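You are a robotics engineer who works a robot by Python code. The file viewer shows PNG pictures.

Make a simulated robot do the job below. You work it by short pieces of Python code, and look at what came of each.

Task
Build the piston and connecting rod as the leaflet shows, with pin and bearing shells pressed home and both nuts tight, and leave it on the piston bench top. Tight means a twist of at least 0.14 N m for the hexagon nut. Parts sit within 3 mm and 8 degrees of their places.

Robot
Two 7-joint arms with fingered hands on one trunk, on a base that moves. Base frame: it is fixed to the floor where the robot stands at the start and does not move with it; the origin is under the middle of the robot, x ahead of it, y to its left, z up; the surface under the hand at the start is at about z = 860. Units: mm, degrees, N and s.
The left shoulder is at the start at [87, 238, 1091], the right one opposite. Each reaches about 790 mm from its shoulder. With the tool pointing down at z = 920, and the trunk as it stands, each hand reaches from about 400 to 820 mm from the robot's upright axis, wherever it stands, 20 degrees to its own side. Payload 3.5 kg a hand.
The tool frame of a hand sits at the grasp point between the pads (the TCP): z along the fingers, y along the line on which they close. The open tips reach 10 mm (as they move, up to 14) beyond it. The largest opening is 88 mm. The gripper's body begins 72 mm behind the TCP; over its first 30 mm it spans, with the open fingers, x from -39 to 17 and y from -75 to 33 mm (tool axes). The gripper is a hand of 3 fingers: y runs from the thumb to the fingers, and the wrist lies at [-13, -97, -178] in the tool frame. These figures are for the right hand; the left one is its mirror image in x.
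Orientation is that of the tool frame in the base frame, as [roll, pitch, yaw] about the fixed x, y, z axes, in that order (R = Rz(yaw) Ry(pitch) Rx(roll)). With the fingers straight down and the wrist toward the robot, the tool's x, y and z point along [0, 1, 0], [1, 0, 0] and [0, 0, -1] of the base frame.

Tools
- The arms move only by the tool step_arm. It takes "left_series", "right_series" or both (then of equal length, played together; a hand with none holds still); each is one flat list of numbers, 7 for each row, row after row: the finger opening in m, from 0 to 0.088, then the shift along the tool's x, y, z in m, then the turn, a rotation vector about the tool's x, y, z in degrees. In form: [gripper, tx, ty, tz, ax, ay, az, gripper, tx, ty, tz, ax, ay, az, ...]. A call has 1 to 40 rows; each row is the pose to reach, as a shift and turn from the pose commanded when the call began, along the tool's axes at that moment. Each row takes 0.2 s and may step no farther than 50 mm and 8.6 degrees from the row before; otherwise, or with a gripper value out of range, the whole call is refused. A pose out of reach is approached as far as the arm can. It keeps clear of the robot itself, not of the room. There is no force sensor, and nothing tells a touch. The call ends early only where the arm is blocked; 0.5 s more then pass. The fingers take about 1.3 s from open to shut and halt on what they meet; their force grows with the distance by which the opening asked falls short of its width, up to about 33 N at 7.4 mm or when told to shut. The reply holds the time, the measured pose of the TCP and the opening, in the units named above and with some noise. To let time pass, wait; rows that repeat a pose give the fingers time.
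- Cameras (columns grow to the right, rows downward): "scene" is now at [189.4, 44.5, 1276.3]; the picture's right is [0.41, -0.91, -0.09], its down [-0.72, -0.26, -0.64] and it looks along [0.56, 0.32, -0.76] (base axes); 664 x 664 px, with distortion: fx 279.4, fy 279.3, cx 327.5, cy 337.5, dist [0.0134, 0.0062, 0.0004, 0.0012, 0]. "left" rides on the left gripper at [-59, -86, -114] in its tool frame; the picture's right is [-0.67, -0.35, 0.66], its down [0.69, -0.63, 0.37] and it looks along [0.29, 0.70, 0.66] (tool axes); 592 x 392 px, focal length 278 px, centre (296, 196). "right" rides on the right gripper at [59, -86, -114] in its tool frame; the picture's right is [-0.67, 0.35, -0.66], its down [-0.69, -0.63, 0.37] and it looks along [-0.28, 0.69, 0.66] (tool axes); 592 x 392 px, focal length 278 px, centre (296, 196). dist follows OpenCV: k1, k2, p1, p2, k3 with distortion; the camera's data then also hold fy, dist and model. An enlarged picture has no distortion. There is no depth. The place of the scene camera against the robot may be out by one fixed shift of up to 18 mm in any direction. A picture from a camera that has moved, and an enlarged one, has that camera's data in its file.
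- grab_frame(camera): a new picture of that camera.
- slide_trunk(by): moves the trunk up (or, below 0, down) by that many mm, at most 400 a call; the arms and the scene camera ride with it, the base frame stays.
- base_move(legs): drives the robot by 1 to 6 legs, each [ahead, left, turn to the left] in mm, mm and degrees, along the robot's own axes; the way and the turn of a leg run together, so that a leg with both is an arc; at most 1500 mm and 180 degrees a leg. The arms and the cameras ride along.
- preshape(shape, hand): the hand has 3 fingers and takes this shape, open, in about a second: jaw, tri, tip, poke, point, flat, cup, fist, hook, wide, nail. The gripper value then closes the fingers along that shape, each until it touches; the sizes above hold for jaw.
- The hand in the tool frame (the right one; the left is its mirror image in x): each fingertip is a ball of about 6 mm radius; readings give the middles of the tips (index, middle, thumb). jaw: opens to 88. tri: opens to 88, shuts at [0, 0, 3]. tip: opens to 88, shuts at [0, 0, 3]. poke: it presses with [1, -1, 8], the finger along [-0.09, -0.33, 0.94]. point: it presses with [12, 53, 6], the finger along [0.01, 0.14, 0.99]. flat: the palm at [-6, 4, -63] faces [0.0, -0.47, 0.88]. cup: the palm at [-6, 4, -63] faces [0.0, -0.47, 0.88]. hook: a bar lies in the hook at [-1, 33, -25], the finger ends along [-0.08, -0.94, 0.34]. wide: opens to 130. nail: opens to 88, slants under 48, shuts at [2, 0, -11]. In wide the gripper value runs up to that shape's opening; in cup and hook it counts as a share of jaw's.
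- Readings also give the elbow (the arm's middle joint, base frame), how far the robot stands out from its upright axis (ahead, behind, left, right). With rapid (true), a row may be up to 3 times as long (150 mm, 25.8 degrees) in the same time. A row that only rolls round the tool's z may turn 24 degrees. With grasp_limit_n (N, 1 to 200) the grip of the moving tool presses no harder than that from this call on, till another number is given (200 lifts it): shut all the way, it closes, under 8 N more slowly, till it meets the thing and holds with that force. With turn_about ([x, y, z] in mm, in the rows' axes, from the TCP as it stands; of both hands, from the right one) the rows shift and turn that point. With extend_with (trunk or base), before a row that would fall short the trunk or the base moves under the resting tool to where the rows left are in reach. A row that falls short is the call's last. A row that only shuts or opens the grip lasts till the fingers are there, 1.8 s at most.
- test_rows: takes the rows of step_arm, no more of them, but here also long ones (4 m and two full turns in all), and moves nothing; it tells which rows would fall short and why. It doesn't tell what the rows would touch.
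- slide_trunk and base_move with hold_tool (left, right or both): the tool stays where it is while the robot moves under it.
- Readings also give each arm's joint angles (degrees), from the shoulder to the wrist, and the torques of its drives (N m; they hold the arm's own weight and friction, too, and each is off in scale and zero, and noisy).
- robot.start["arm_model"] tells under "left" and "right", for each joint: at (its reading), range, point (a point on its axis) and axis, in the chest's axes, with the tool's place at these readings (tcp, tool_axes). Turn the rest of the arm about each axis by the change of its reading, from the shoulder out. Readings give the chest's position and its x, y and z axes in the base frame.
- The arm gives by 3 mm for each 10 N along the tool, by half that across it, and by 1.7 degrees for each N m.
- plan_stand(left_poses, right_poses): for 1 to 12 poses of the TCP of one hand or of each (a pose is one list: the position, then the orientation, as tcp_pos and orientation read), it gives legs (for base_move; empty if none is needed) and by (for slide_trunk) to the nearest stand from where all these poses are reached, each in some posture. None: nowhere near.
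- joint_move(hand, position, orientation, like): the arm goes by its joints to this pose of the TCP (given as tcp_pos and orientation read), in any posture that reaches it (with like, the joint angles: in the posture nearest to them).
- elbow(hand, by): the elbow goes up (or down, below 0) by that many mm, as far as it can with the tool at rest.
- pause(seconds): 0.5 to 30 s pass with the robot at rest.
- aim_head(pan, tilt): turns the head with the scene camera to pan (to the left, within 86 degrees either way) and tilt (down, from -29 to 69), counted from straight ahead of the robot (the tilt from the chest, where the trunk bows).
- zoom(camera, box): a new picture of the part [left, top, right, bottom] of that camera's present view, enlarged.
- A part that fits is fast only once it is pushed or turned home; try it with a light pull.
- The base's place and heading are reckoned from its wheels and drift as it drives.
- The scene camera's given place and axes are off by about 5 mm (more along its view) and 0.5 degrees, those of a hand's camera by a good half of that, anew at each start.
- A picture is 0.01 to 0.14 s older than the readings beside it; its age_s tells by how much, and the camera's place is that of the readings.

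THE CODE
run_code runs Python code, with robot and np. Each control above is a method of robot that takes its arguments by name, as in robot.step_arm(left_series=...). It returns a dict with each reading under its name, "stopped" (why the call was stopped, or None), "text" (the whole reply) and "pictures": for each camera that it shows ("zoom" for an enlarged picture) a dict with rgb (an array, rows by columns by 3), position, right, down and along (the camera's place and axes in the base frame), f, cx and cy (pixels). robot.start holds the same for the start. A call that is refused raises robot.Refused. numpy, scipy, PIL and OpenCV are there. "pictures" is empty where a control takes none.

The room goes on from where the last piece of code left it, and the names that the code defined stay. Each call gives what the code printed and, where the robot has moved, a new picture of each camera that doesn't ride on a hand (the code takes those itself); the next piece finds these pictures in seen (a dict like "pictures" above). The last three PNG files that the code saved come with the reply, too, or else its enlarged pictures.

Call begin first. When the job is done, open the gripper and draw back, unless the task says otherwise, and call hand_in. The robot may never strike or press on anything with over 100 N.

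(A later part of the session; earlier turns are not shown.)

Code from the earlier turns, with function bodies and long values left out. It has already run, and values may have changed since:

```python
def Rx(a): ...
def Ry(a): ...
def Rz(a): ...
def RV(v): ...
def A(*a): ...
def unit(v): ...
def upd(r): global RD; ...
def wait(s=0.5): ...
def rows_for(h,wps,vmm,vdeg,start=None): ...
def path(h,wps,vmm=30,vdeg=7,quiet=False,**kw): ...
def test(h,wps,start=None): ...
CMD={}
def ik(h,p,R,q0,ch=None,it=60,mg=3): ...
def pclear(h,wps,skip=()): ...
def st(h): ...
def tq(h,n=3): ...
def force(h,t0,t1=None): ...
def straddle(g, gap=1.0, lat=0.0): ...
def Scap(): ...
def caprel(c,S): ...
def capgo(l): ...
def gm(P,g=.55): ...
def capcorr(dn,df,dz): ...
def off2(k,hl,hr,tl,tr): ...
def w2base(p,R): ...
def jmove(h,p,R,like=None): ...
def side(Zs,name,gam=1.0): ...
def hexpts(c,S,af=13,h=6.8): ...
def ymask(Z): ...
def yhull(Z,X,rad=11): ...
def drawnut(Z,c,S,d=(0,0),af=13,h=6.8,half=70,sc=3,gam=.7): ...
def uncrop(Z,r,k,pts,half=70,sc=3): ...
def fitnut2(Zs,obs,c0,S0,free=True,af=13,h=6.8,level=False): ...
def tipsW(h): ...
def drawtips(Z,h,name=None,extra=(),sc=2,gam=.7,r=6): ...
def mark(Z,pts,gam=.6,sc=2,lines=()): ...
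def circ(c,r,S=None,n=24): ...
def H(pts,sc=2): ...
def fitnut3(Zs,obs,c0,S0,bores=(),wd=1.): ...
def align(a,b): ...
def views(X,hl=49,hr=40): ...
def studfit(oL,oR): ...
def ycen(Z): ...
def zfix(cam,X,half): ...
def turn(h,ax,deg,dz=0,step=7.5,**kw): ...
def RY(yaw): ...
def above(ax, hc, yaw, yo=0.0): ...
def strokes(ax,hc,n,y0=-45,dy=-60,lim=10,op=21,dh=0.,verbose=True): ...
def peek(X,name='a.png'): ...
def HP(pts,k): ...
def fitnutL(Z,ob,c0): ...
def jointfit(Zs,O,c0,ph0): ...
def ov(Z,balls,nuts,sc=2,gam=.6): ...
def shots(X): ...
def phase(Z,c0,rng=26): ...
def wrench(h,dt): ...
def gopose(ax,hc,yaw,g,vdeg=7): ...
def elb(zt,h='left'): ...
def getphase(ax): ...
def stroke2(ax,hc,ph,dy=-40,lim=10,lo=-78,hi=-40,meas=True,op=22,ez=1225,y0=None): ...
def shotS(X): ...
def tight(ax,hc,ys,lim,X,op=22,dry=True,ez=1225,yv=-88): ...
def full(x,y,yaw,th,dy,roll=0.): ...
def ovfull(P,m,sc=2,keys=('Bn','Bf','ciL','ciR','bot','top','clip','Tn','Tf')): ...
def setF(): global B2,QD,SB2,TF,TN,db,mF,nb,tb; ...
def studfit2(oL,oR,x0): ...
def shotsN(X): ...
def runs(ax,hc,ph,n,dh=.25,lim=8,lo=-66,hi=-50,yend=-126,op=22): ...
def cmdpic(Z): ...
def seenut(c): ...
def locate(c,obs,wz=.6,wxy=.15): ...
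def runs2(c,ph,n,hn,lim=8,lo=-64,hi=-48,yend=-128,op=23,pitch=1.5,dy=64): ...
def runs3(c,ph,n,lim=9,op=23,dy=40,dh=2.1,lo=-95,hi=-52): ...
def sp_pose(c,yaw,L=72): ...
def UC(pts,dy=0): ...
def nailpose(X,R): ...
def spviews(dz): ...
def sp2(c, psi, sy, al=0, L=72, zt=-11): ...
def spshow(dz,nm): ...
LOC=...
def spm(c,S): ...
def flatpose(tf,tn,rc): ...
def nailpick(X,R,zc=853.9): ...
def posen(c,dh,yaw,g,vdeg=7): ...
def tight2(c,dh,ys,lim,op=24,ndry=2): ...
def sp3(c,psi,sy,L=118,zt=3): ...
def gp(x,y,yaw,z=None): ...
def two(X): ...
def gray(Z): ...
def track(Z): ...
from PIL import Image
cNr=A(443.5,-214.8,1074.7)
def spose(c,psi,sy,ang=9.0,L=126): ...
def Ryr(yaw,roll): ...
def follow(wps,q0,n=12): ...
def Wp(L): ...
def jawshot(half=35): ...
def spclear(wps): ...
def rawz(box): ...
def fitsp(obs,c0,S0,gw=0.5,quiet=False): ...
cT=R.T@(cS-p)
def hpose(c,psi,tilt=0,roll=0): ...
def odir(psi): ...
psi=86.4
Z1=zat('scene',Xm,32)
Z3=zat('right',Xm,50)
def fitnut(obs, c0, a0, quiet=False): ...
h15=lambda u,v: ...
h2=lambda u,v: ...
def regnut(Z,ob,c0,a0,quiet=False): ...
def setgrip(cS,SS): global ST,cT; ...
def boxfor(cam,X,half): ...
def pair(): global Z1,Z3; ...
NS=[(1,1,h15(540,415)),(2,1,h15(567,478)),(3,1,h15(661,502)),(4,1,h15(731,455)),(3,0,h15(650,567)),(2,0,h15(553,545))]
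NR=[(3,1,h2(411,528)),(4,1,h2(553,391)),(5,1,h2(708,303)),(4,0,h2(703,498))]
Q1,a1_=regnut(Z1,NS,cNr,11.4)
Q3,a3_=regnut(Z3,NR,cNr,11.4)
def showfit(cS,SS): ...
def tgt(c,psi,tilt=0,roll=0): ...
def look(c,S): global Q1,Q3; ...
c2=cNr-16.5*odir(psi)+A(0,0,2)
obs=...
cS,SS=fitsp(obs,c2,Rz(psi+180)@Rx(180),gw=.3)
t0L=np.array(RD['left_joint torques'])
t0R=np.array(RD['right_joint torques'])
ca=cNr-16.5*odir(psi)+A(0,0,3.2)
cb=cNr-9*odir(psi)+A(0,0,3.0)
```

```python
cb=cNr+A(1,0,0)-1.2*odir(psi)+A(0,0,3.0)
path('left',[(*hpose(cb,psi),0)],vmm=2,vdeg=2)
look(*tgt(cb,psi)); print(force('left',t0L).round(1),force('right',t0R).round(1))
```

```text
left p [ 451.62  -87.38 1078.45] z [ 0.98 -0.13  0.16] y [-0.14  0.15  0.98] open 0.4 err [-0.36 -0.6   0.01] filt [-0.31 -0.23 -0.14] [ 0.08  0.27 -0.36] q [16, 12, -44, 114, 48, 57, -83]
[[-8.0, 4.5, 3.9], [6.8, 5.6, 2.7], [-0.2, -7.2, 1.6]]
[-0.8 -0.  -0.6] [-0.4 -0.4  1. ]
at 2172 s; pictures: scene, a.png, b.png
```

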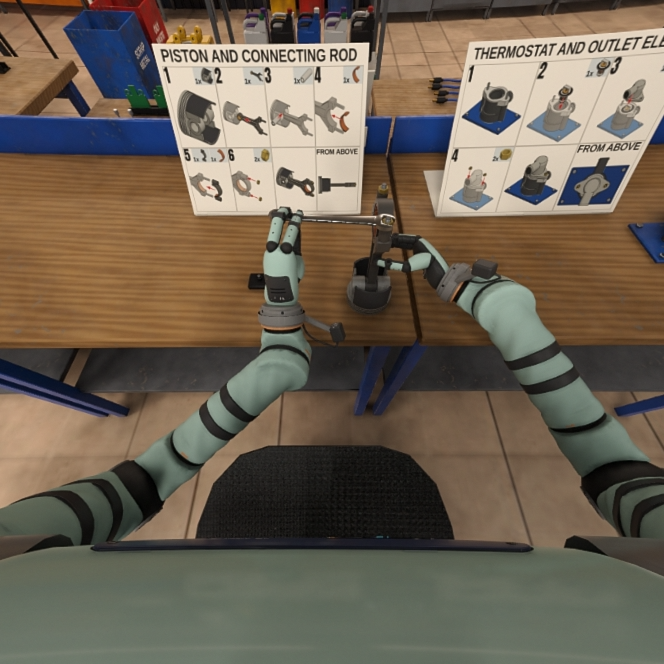

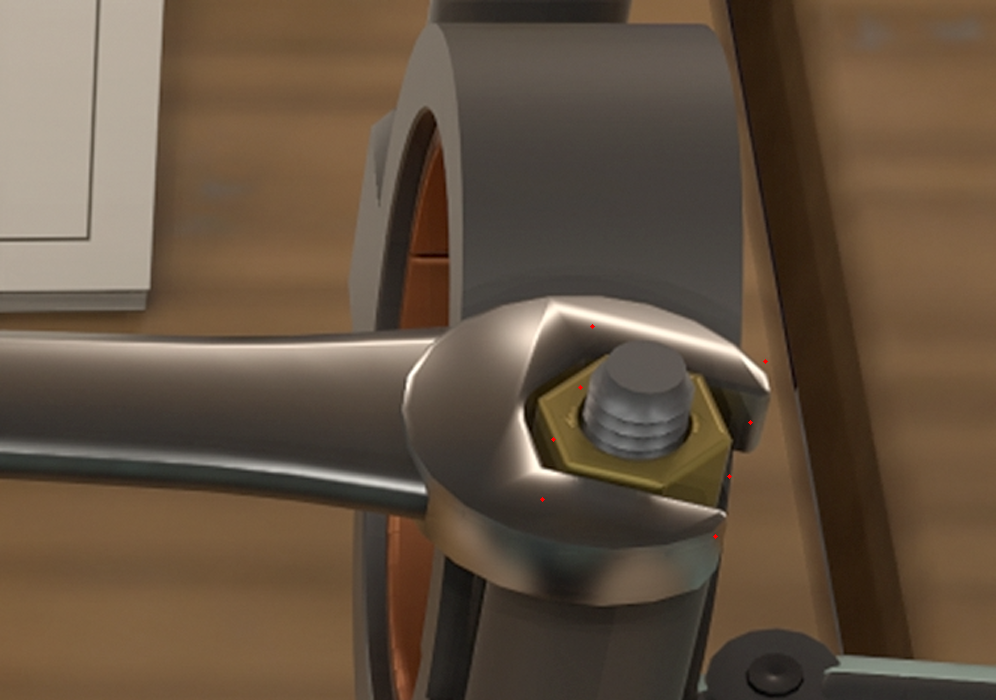

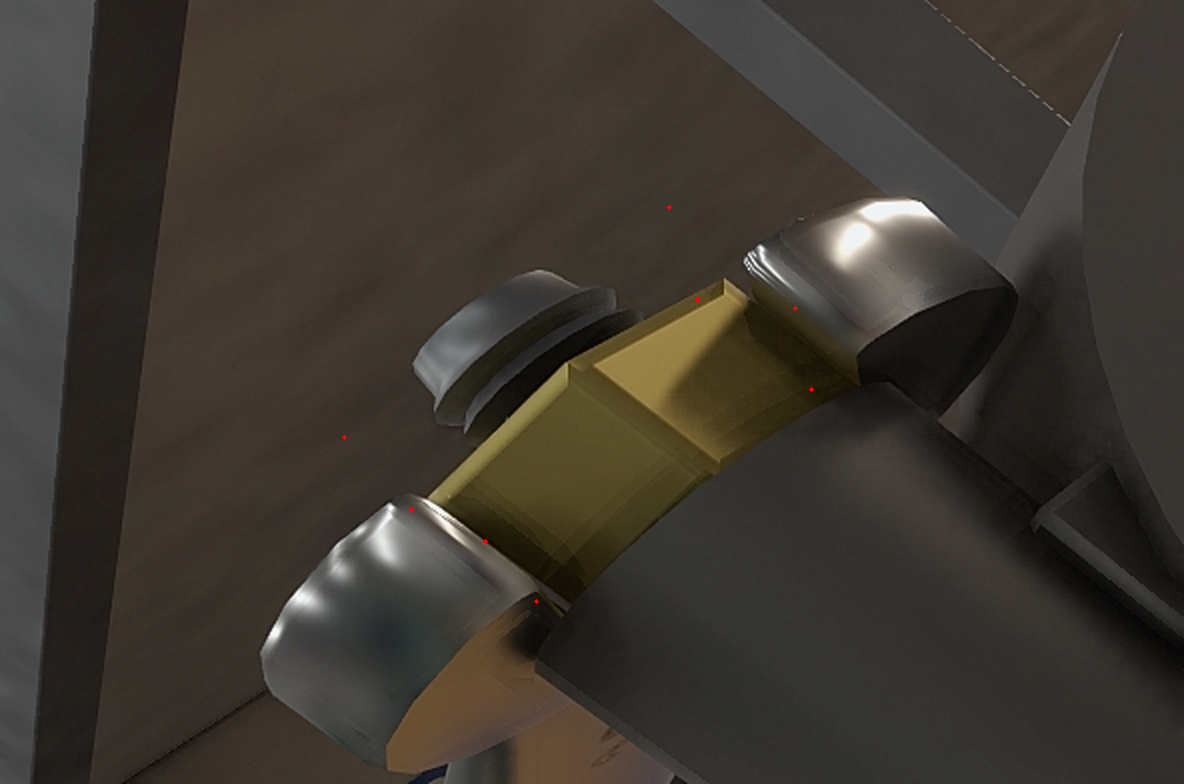

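```python
cP=cNr+A(1,0,0)+A(0,0,3.0)   # pivot in the present hand model
def stroke_pose(ps,din=0.8,tilt=2.0):
    return hpose(cP-din*odir(ps)+A(0,0,-126*np.sin(np.radians(tilt))),ps,tilt)
path('left',[(*stroke_pose(psi),0)],vmm=2,vdeg=2,quiet=True)
t0L=tq('left',2); t0R=np.array(RD['right_joint torques'])
LOG=[]; ims=[]
def rec(ps):
    tl=np.array(RD['left_joint torques']); tr=np.array(RD['right_joint torques']); wait(.5)
    tl=(tl+np.array(RD['left_joint torques']))/2; tr=(tr+np.array(RD['right_joint torques']))/2
    pair(); LOG.append(dict(ps=ps,tl=tl,tr=tr,Z1=Z1,Z3=Z3,q=np.array(RD['left_joint angles'])))
    print(round(ps,1),'L',wrench('left',tl-t0L).round(2),'R',wrench('right',tr-t0R).round(2),RD['left_fingertips'])
    ims.append(np.concatenate([mark(Z1,[],sc=.7,gam=.8)[:330],mark(Z3,[],sc=.785,gam=.8)],0)[:, :464] if mark(Z3,[],sc=.785).shape[1]==mark(Z1,[],sc=.7).shape[1] else np.concatenate([mark(Z1,[],sc=.7,gam=.8)[:330,:460],mark(Z3,[],sc=.785,gam=.8)[:,:460]],0))
rec(psi)
for ps in (psi-2,psi-4,psi-6):
    path('left',[(*stroke_pose(ps),0)],vmm=2.5,vdeg=1,quiet=True); rec(ps)
Image.fromarray(np.concatenate(ims,1)).save('a.png')
```

```text
86.4 L [-0.32  0.18 -0.26  0.   -0.    0.01] R [-0.03  0.15 -0.04  0.    0.   -0.05] [[-8.0, 4.5, 3.9], [6.8, 5.6, 2.7], [-0.2, -7.2, 1.6]]
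84.4 L [ 1.25 -0.38  0.67  0.01 -0.   -0.01] R [-0.04 -0.14 -0.1  -0.01  0.    0.08] [[-8.0, 4.5, 3.9], [5.8, 4.9, 2.8], [-0.4, -7.4, 1.9]]
82.4 L [ 1.34 -0.1   0.46  0.02 -0.01 -0.03] R [-0.61  0.45 -0.03 -0.    0.01  0.  ] [[-8.0, 4.5, 3.9], [5.8, 4.9, 2.8], [-0.4, -7.4, 1.9]]
80.4 L [ 2.19  0.2   1.43  0.04 -0.01 -0.09] R [ 0.81  1.27 -0.93 -0.01  0.    0.07] [[-7.1, 3.7, 2.7], [5.8, 4.9, 2.8], [-0.4, -7.4, 1.9]]
at 2178 s; pictures: scene, a.png
```

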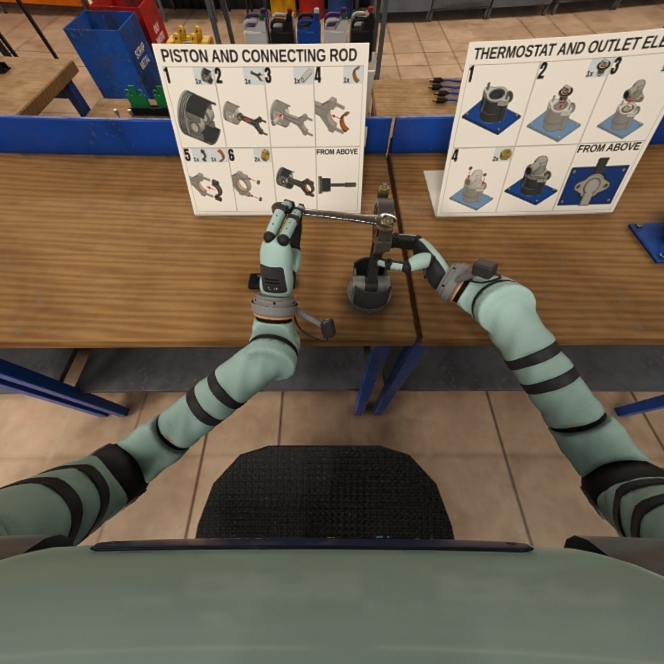

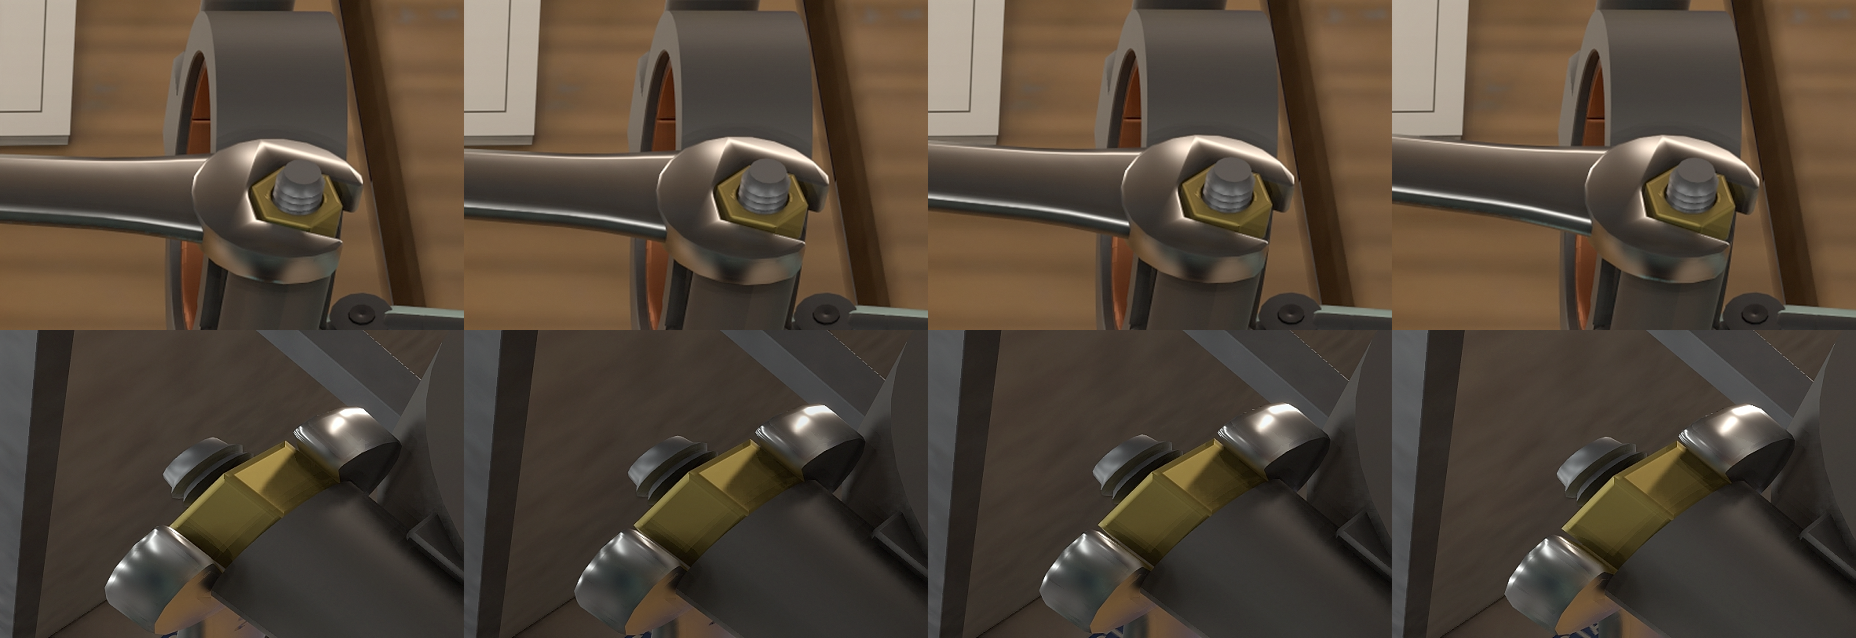

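```python
ims=ims[-1:]
for ps in (psi-8,psi-10,psi-12):
    path('left',[(*stroke_pose(ps),0)],vmm=2.5,vdeg=1,quiet=True); rec(ps)
Image.fromarray(np.concatenate(ims,1)).save('a.png')
Image.fromarray(np.concatenate([mark(LOG[0]['Z3'],[],sc=1.5,gam=.8),mark(Z3,[],sc=1.5,gam=.8)],1)).save('b.png')
```

```text
78.4 L [ 2.55  0.01  1.5   0.02 -0.01 -0.07] R [ 0.04  0.77 -0.78 -0.01 -0.01  0.03] [[-7.1, 3.7, 2.7], [5.8, 4.9, 2.8], [-0.4, -7.4, 1.9]]
76.4 L [ 2.69  0.64  1.9   0.04 -0.01 -0.12] R [-0.3   0.61 -0.96 -0.01  0.   -0.1 ] [[-7.1, 3.7, 2.7], [7.9, 6.1, 2.8], [0.0, -7.2, 2.0]]
74.4 L [ 3.97  0.75  1.92  0.06 -0.03 -0.17] R [ 0.4   0.97 -0.97 -0.01 -0.    0.07] [[-7.1, 3.7, 2.7], [7.9, 6.1, 2.8], [0.0, -7.2, 2.0]]
at 2182 s; pictures: scene, a.png, b.png
```

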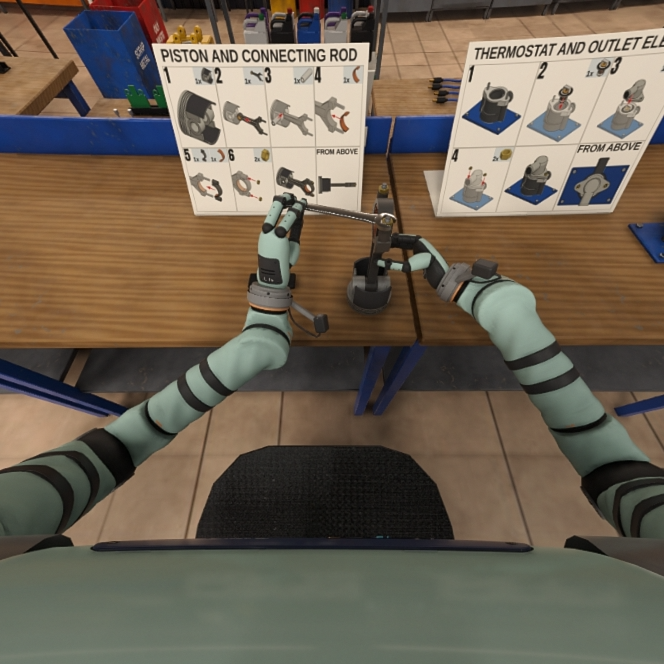

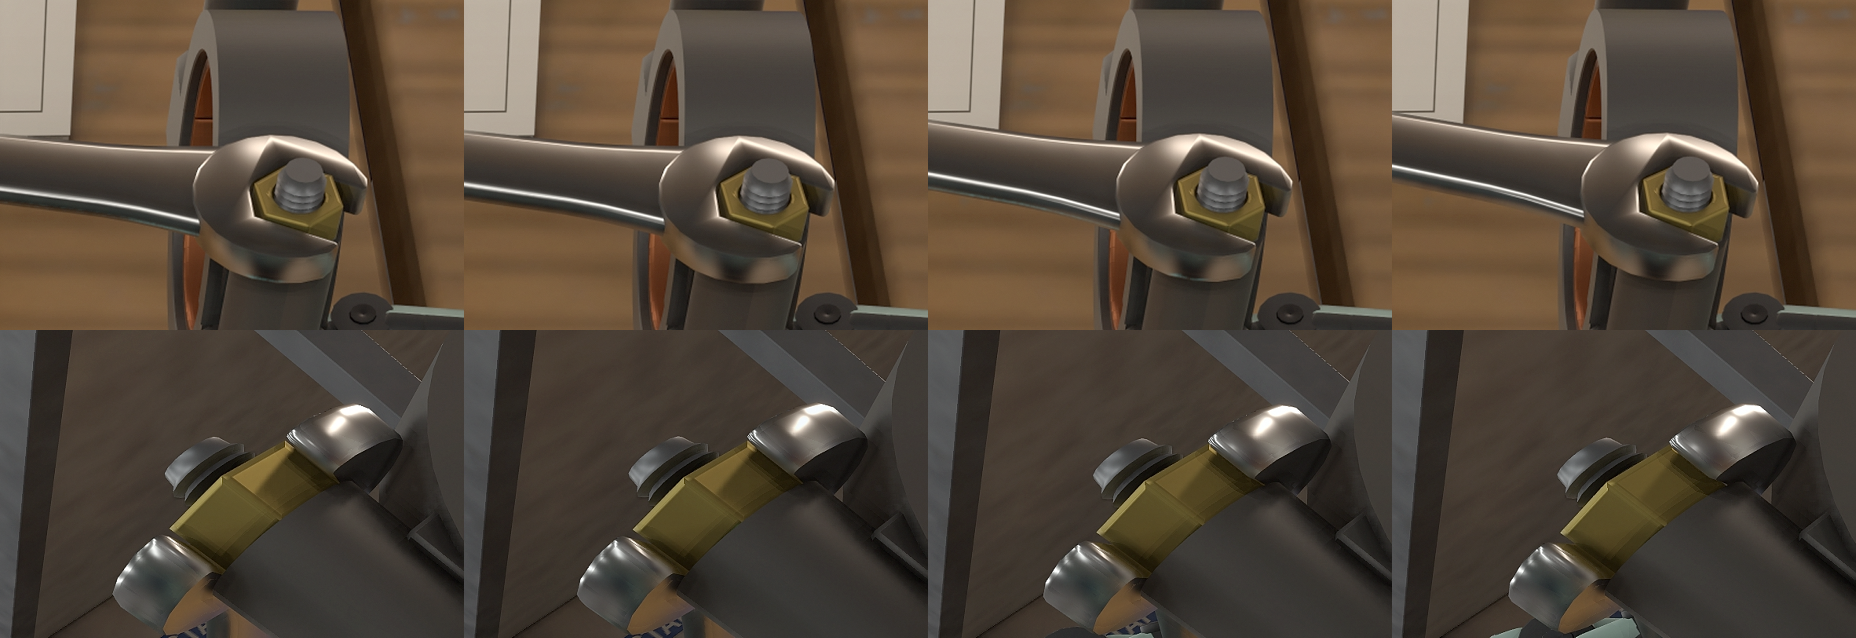

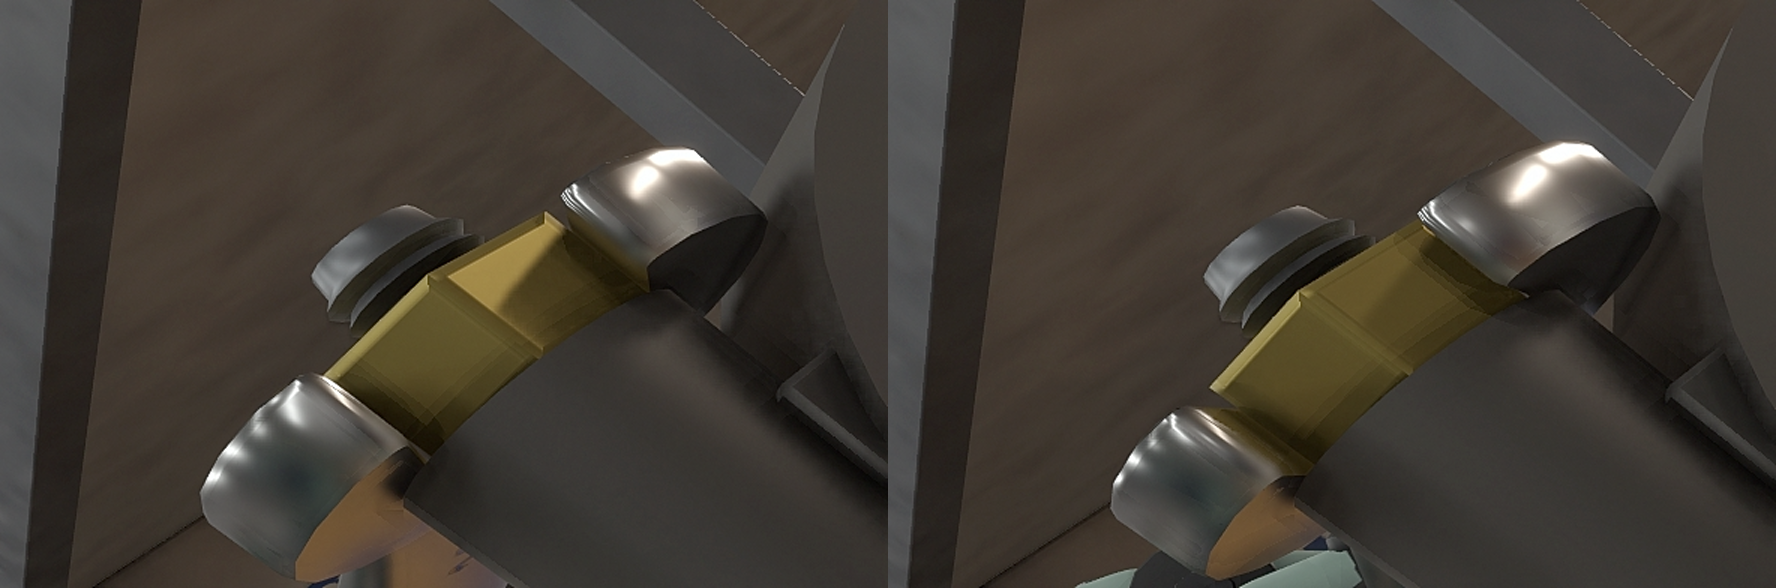

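```python
ims=ims[-1:]
for ps in (psi-16,psi-20,psi-24):
    path('left',[(*stroke_pose(ps),0)],vmm=3,vdeg=1.4,quiet=True); rec(ps)
Image.fromarray(np.concatenate(ims,1)).save('a.png')
Image.fromarray(np.concatenate([mark(LOG[0]['Z3'],[],sc=1.5,gam=.8),mark(Z3,[],sc=1.5,gam=.8)],1)).save('b.png'); st('left')
```

```text
70.4 L [ 4.86  0.34  2.47  0.07 -0.04 -0.17] R [-1.53 -0.48 -0.68 -0.01 -0.01  0.01] [[-7.1, 3.7, 2.7], [7.9, 6.1, 2.8], [0.0, -7.2, 2.0]]
66.4 L [ 6.57 -0.22  3.09  0.09 -0.04 -0.23] R [-1.14  0.64 -1.08 -0.    0.01 -0.07] [[-7.1, 3.7, 2.7], [7.9, 6.1, 2.8], [0.0, -7.2, 2.0]]
62.4 L [ 6.95  0.02  3.49  0.11 -0.06 -0.21] R [-1.18  0.21 -0.79 -0.01 -0.01 -0.02] [[-7.1, 3.7, 2.7], [7.9, 6.1, 2.8], [0.0, -7.2, 2.0]]
left p [ 502.28 -101.27 1078.28] z [ 0.84 -0.52  0.16] y [-0.08  0.17  0.98] open 0.7 err [-1.    1.05 -0.41] filt [-0.61  0.34 -0.33] [0.18 0.01 0.15] q [32, 28, -47, 106, 55, 54, -54]
at 2186 s; pictures: scene, a.png, b.png
```

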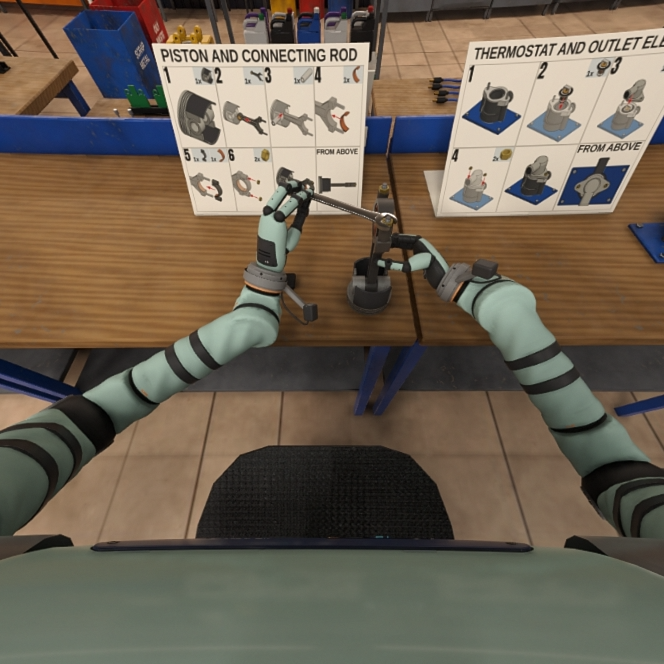

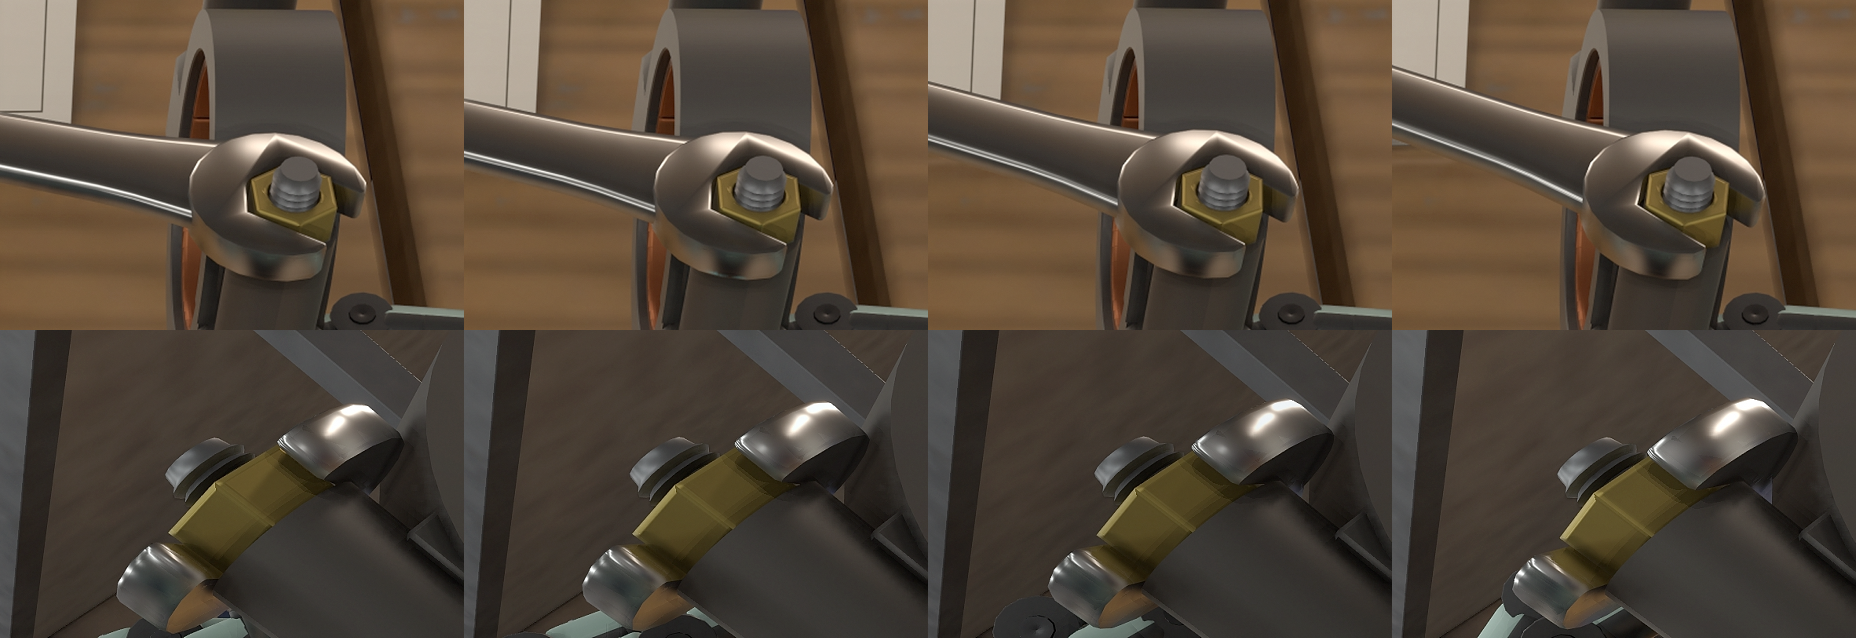

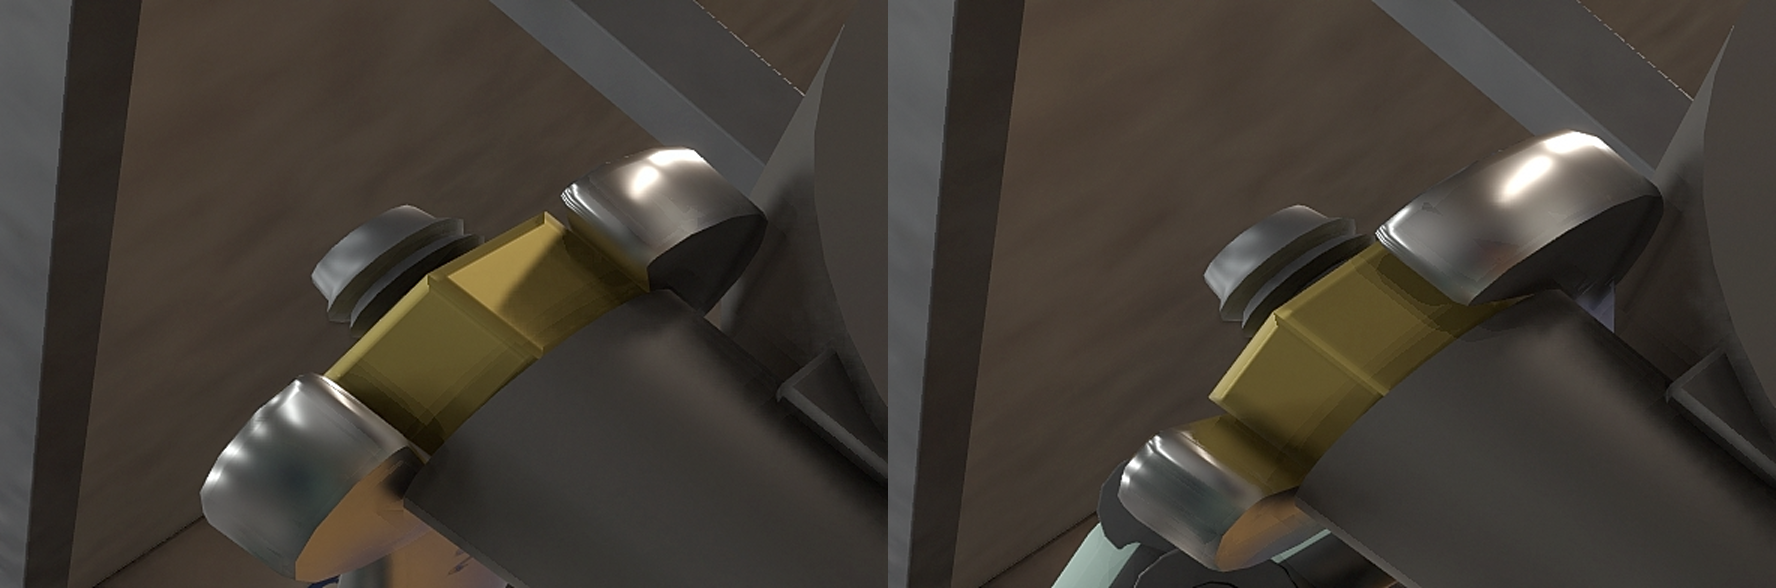

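```python
def avg(n=4):
    L=[];Rr=[]
    for i in range(n): wait(.5); L.append(RD['left_joint torques']); Rr.append(RD['right_joint torques'])
    return np.mean(L,0),np.mean(Rr,0)
ps=psi-27
path('left',[(*stroke_pose(ps),0)],vmm=3,vdeg=1.4,quiet=True); pair(); Zk=Z1,Z3
tl,tr=avg(4)
path('left',[(*stroke_pose(ps+4.5),0),(*stroke_pose(ps+3),0)],vmm=3,vdeg=1.4,quiet=True); tl1,tr1=avg(3)
path('left',[(*stroke_pose(ps+1.5),0)],vmm=3,vdeg=1.4,quiet=True); tl2,tr2=avg(3)
print('loaded-unl',wrench('left',tl-tl2).round(2),'slope',wrench('left',tl2-tl1).round(2),'R',wrench('right',tr-(tr1+tr2)/2).round(2))
pair(); Image.fromarray(np.concatenate([mark(Zk[0],[],sc=1,gam=.8)[:392],mark(Zk[1],[],sc=1,gam=.8),mark(Z3,[],sc=1,gam=.8)],1)).save('a.png')
for pe in (105,115,122):
    c=cP-16*odir(pe); wps=[(*hpose(cP-25*odir(ps),ps),0),(*hpose(cP-25*odir(pe),pe),0),(*hpose(cP,pe),0)]
    print(pe,wps[-1][0].round(),pclear('left',wps)); print(test('left',wps))
    q=np.array(RD['left_joint angles'])
    for p_,R_,g in rows_for('left',wps,20,5): q,ok=ik('left',p_,R_,q)
    print(q.round(),ok)
```

```text
loaded-unl [ 0.64 -0.89 -0.76  0.   -0.   -0.03] slope [ 0.64 -0.32  0.1   0.   -0.    0.01] R [-1.29  0.47 -0.54 -0.01 -0.01  0.08]
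105 [ 411.  -93. 1079.] (45.0, 'table')
every row is in reach
left fingertips at the last pose, as now bent (base frame): [[407.0, 207.0, 1084.0], [401.0, 222.0, 1084.0], [405.0, 214.0, 1072.0]]
[  9.  -1. -46. 110.  31.  69. -99.] True
115 [ 390. -100. 1079.] (45.0, 'table')
every row is in reach
left fingertips at the last pose, as now bent (base frame): [[388.0, 197.0, 1084.0], [380.0, 210.0, 1084.0], [386.0, 203.0, 1072.0]]
[   6.   -9.  -48.  106.   19.   76. -106.] True
122 [ 377. -108. 1079.] (45.0, 'table')
every row is in reach
left fingertips at the last pose, as now bent (base frame): [[377.0, 188.0, 1084.0], [367.0, 200.0, 1084.0], [374.0, 194.0, 1072.0]]
[   4.  -14.  -48.  102.   11.   82. -111.] True
at 2195 s; pictures: scene, a.png
```

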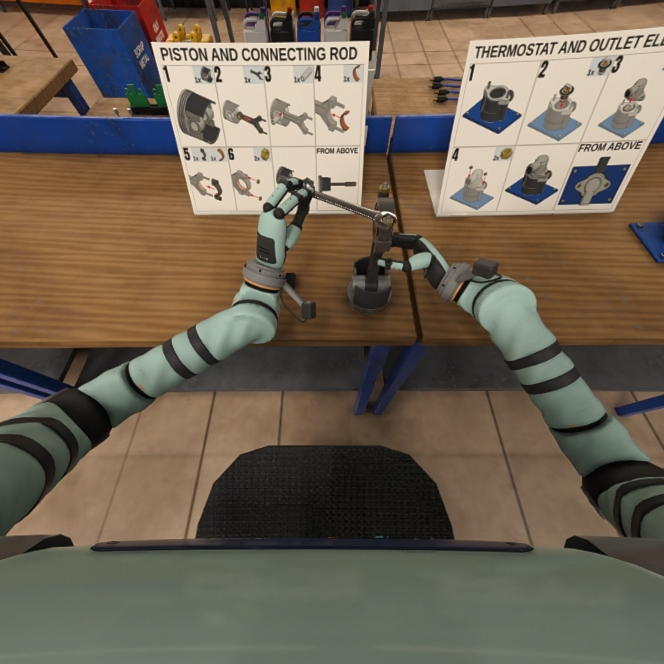

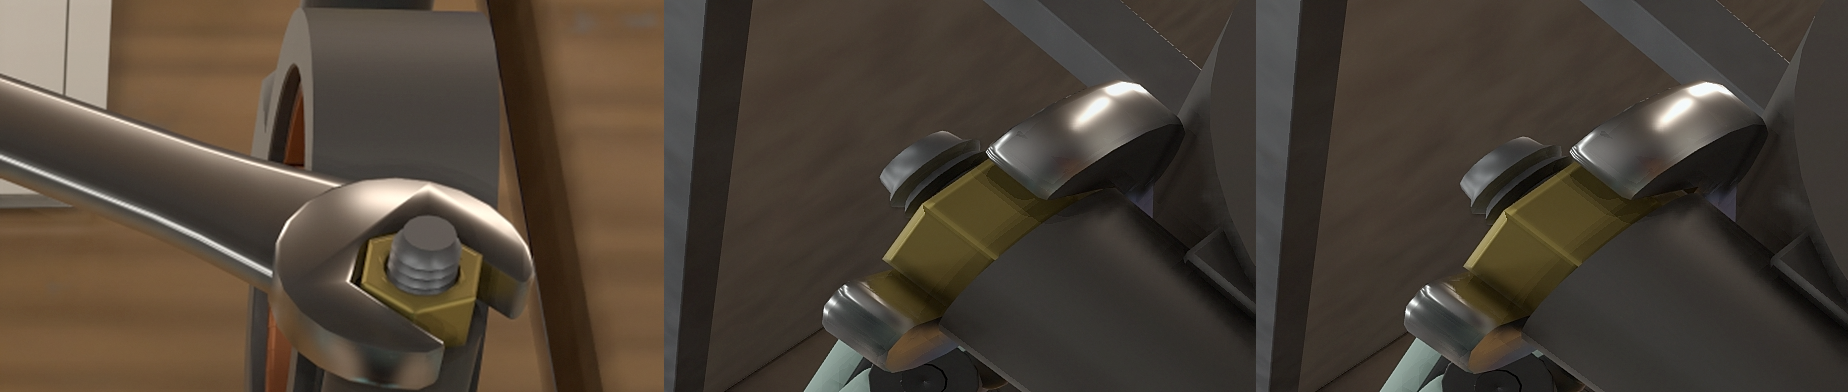

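```python
ps=61.5
path('left',[(*stroke_pose(ps,0.8,2),0),(*hpose(cP-1.0*odir(ps)+A(0,0,14),ps),0)],vmm=3,vdeg=1.4)
look(*tgt(cP+A(0,0,14),ps))
```

```text
left p [ 503.93 -103.63 1092.38] z [ 0.83 -0.53  0.17] y [-0.07  0.2   0.98] open 0.6 err [-1.04 -1.66 -0.29] filt [-0.92 -1.33 -0.2 ] [ 0.22 -0.29 -0.01] q [33, 28, -46, 108, 59, 52, -54]
[[-7.1, 2.3, 3.1], [6.9, 6.4, 3.2], [2.0, -7.3, 2.7]]
at 2196 s; pictures: scene, a.png, b.png
```

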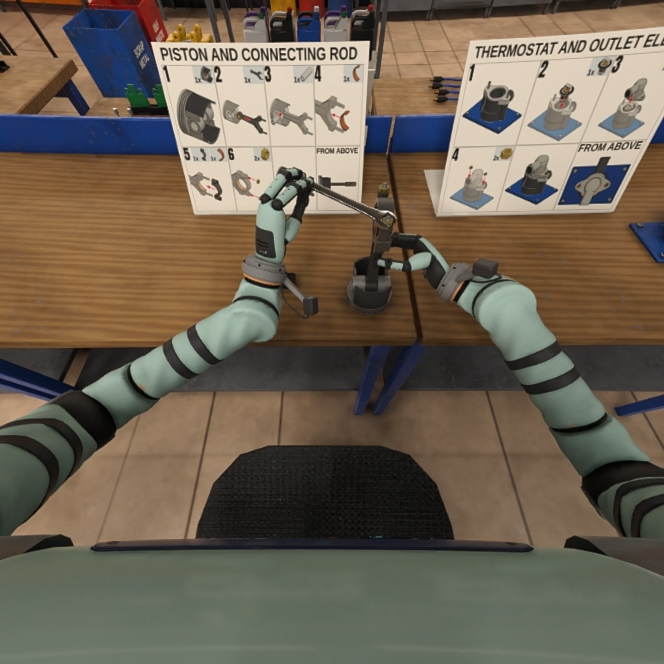

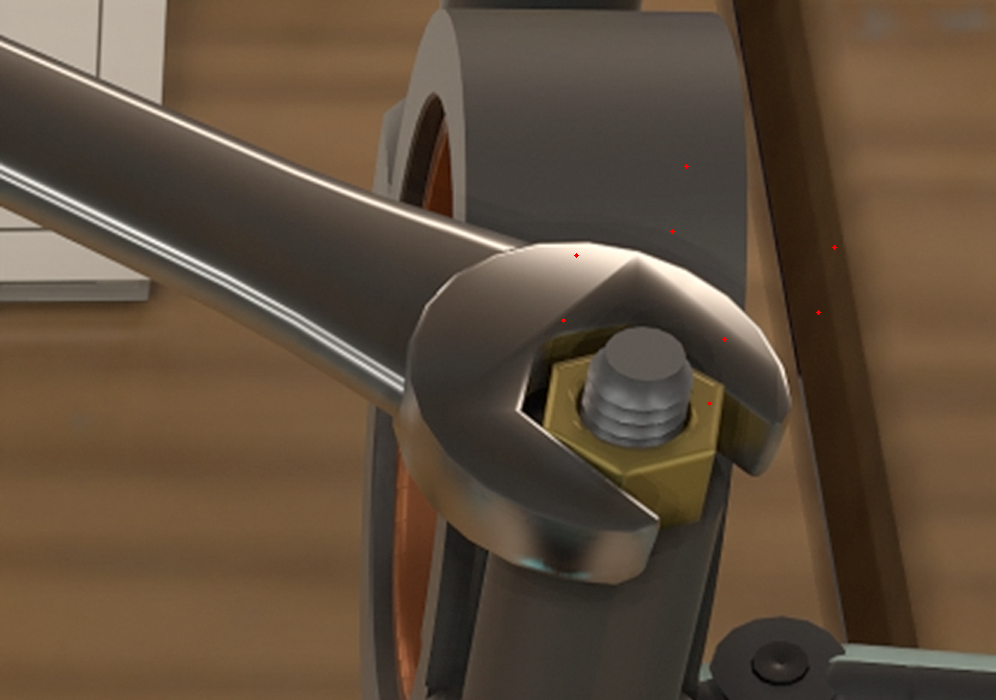

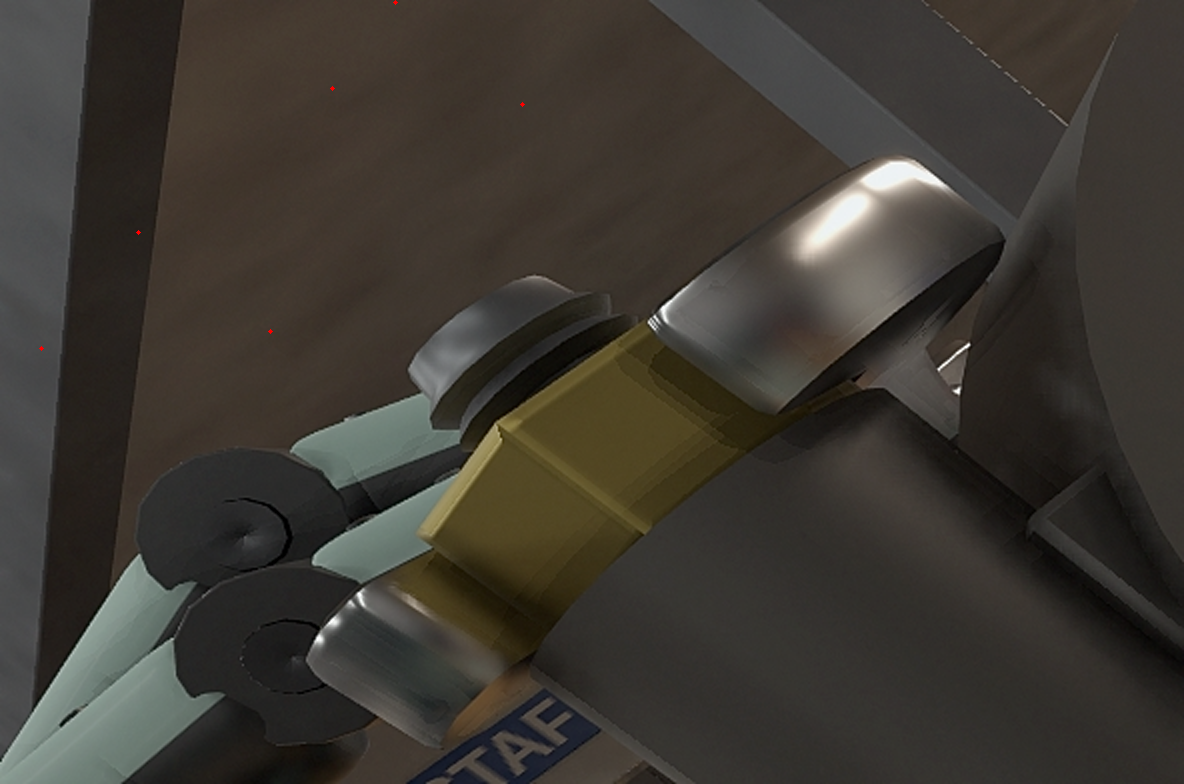

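```python
def tilth(deg,d=(0,0,0),ps=None,**kw):
    p,R=CMD['left']; G=p+R@A(0,-1.5,3); hd=R@cT+p-G; hd[2]=0; ax=unit(np.cross(hd,A(0,0,1))); T=RV(ax*deg)
    return path('left',[(G+T@(p-G)+A(*d),T@R,0)],vmm=3,vdeg=1.5,**kw)
tilth(5,(0,0,-2))
look(*tgt(cP+A(0,0,12),ps))
```

```text
left p [ 504.51 -102.63 1090.63] z [ 0.84 -0.52  0.17] y [-0.02  0.27  0.96] open 0.9 err [0.14 0.49 0.35] filt [-0.38 -0.4   0.08] [-0.04  0.07 -0.17] q [32, 26, -46, 108, 60, 54, -55]
[[-7.1, 2.2, 2.6], [8.1, 6.7, 3.8], [2.0, -7.3, 2.7]]
at 2197 s; pictures: scene, a.png, b.png
```

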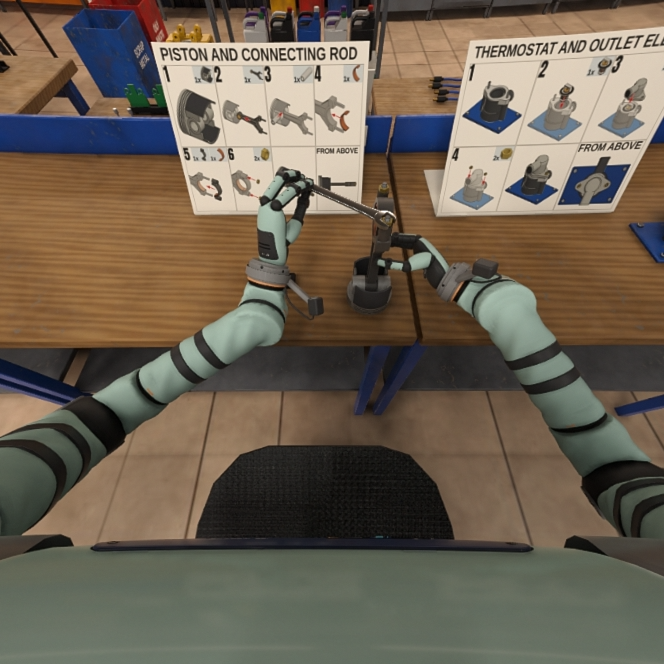

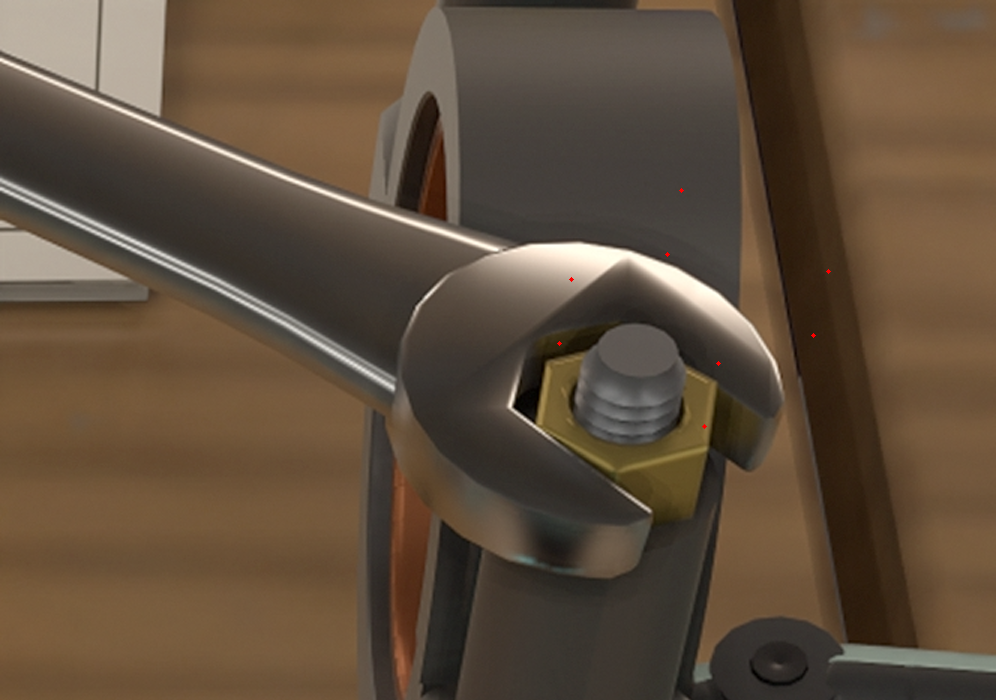

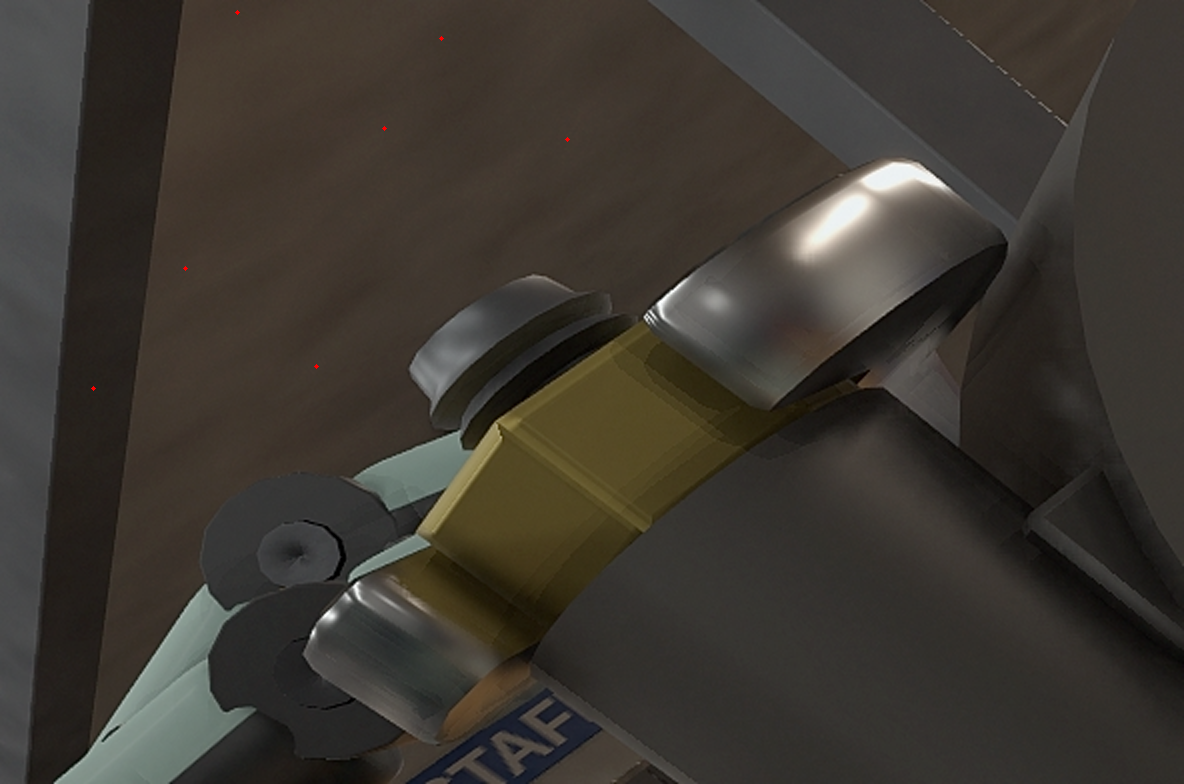

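```python
p0,R0=CMD['left']; p0=p0.copy(); R0=R0.copy()
def about(c,deg,d=(0,0,0),base=None):
    p,R=base or (p0,R0); T=Rz(deg); return c+T@(p-c)+A(*d),T@R,0
od=odir(ps)
path('left',[about(cP,1.0,1.2*od),about(cP,2.2,0.2*od),about(cP,1.0,1.4*od)],vmm=2,vdeg=1)
look(*tgt(cP+A(0,0,12),ps))
```

```text
left p [ 501.54 -102.45 1090.85] z [ 0.85 -0.49  0.16] y [-0.03  0.27  0.96] open 0.9 err [-0.46 -0.    0.65] filt [-0.41 -0.25  0.3 ] [0.2  0.26 0.37] q [31, 25, -45, 108, 60, 54, -57]
[[-7.1, 3.2, 2.7], [8.2, 5.5, 3.0], [0.3, -6.8, 2.1]]
at 2199 s; pictures: scene, a.png, b.png
```

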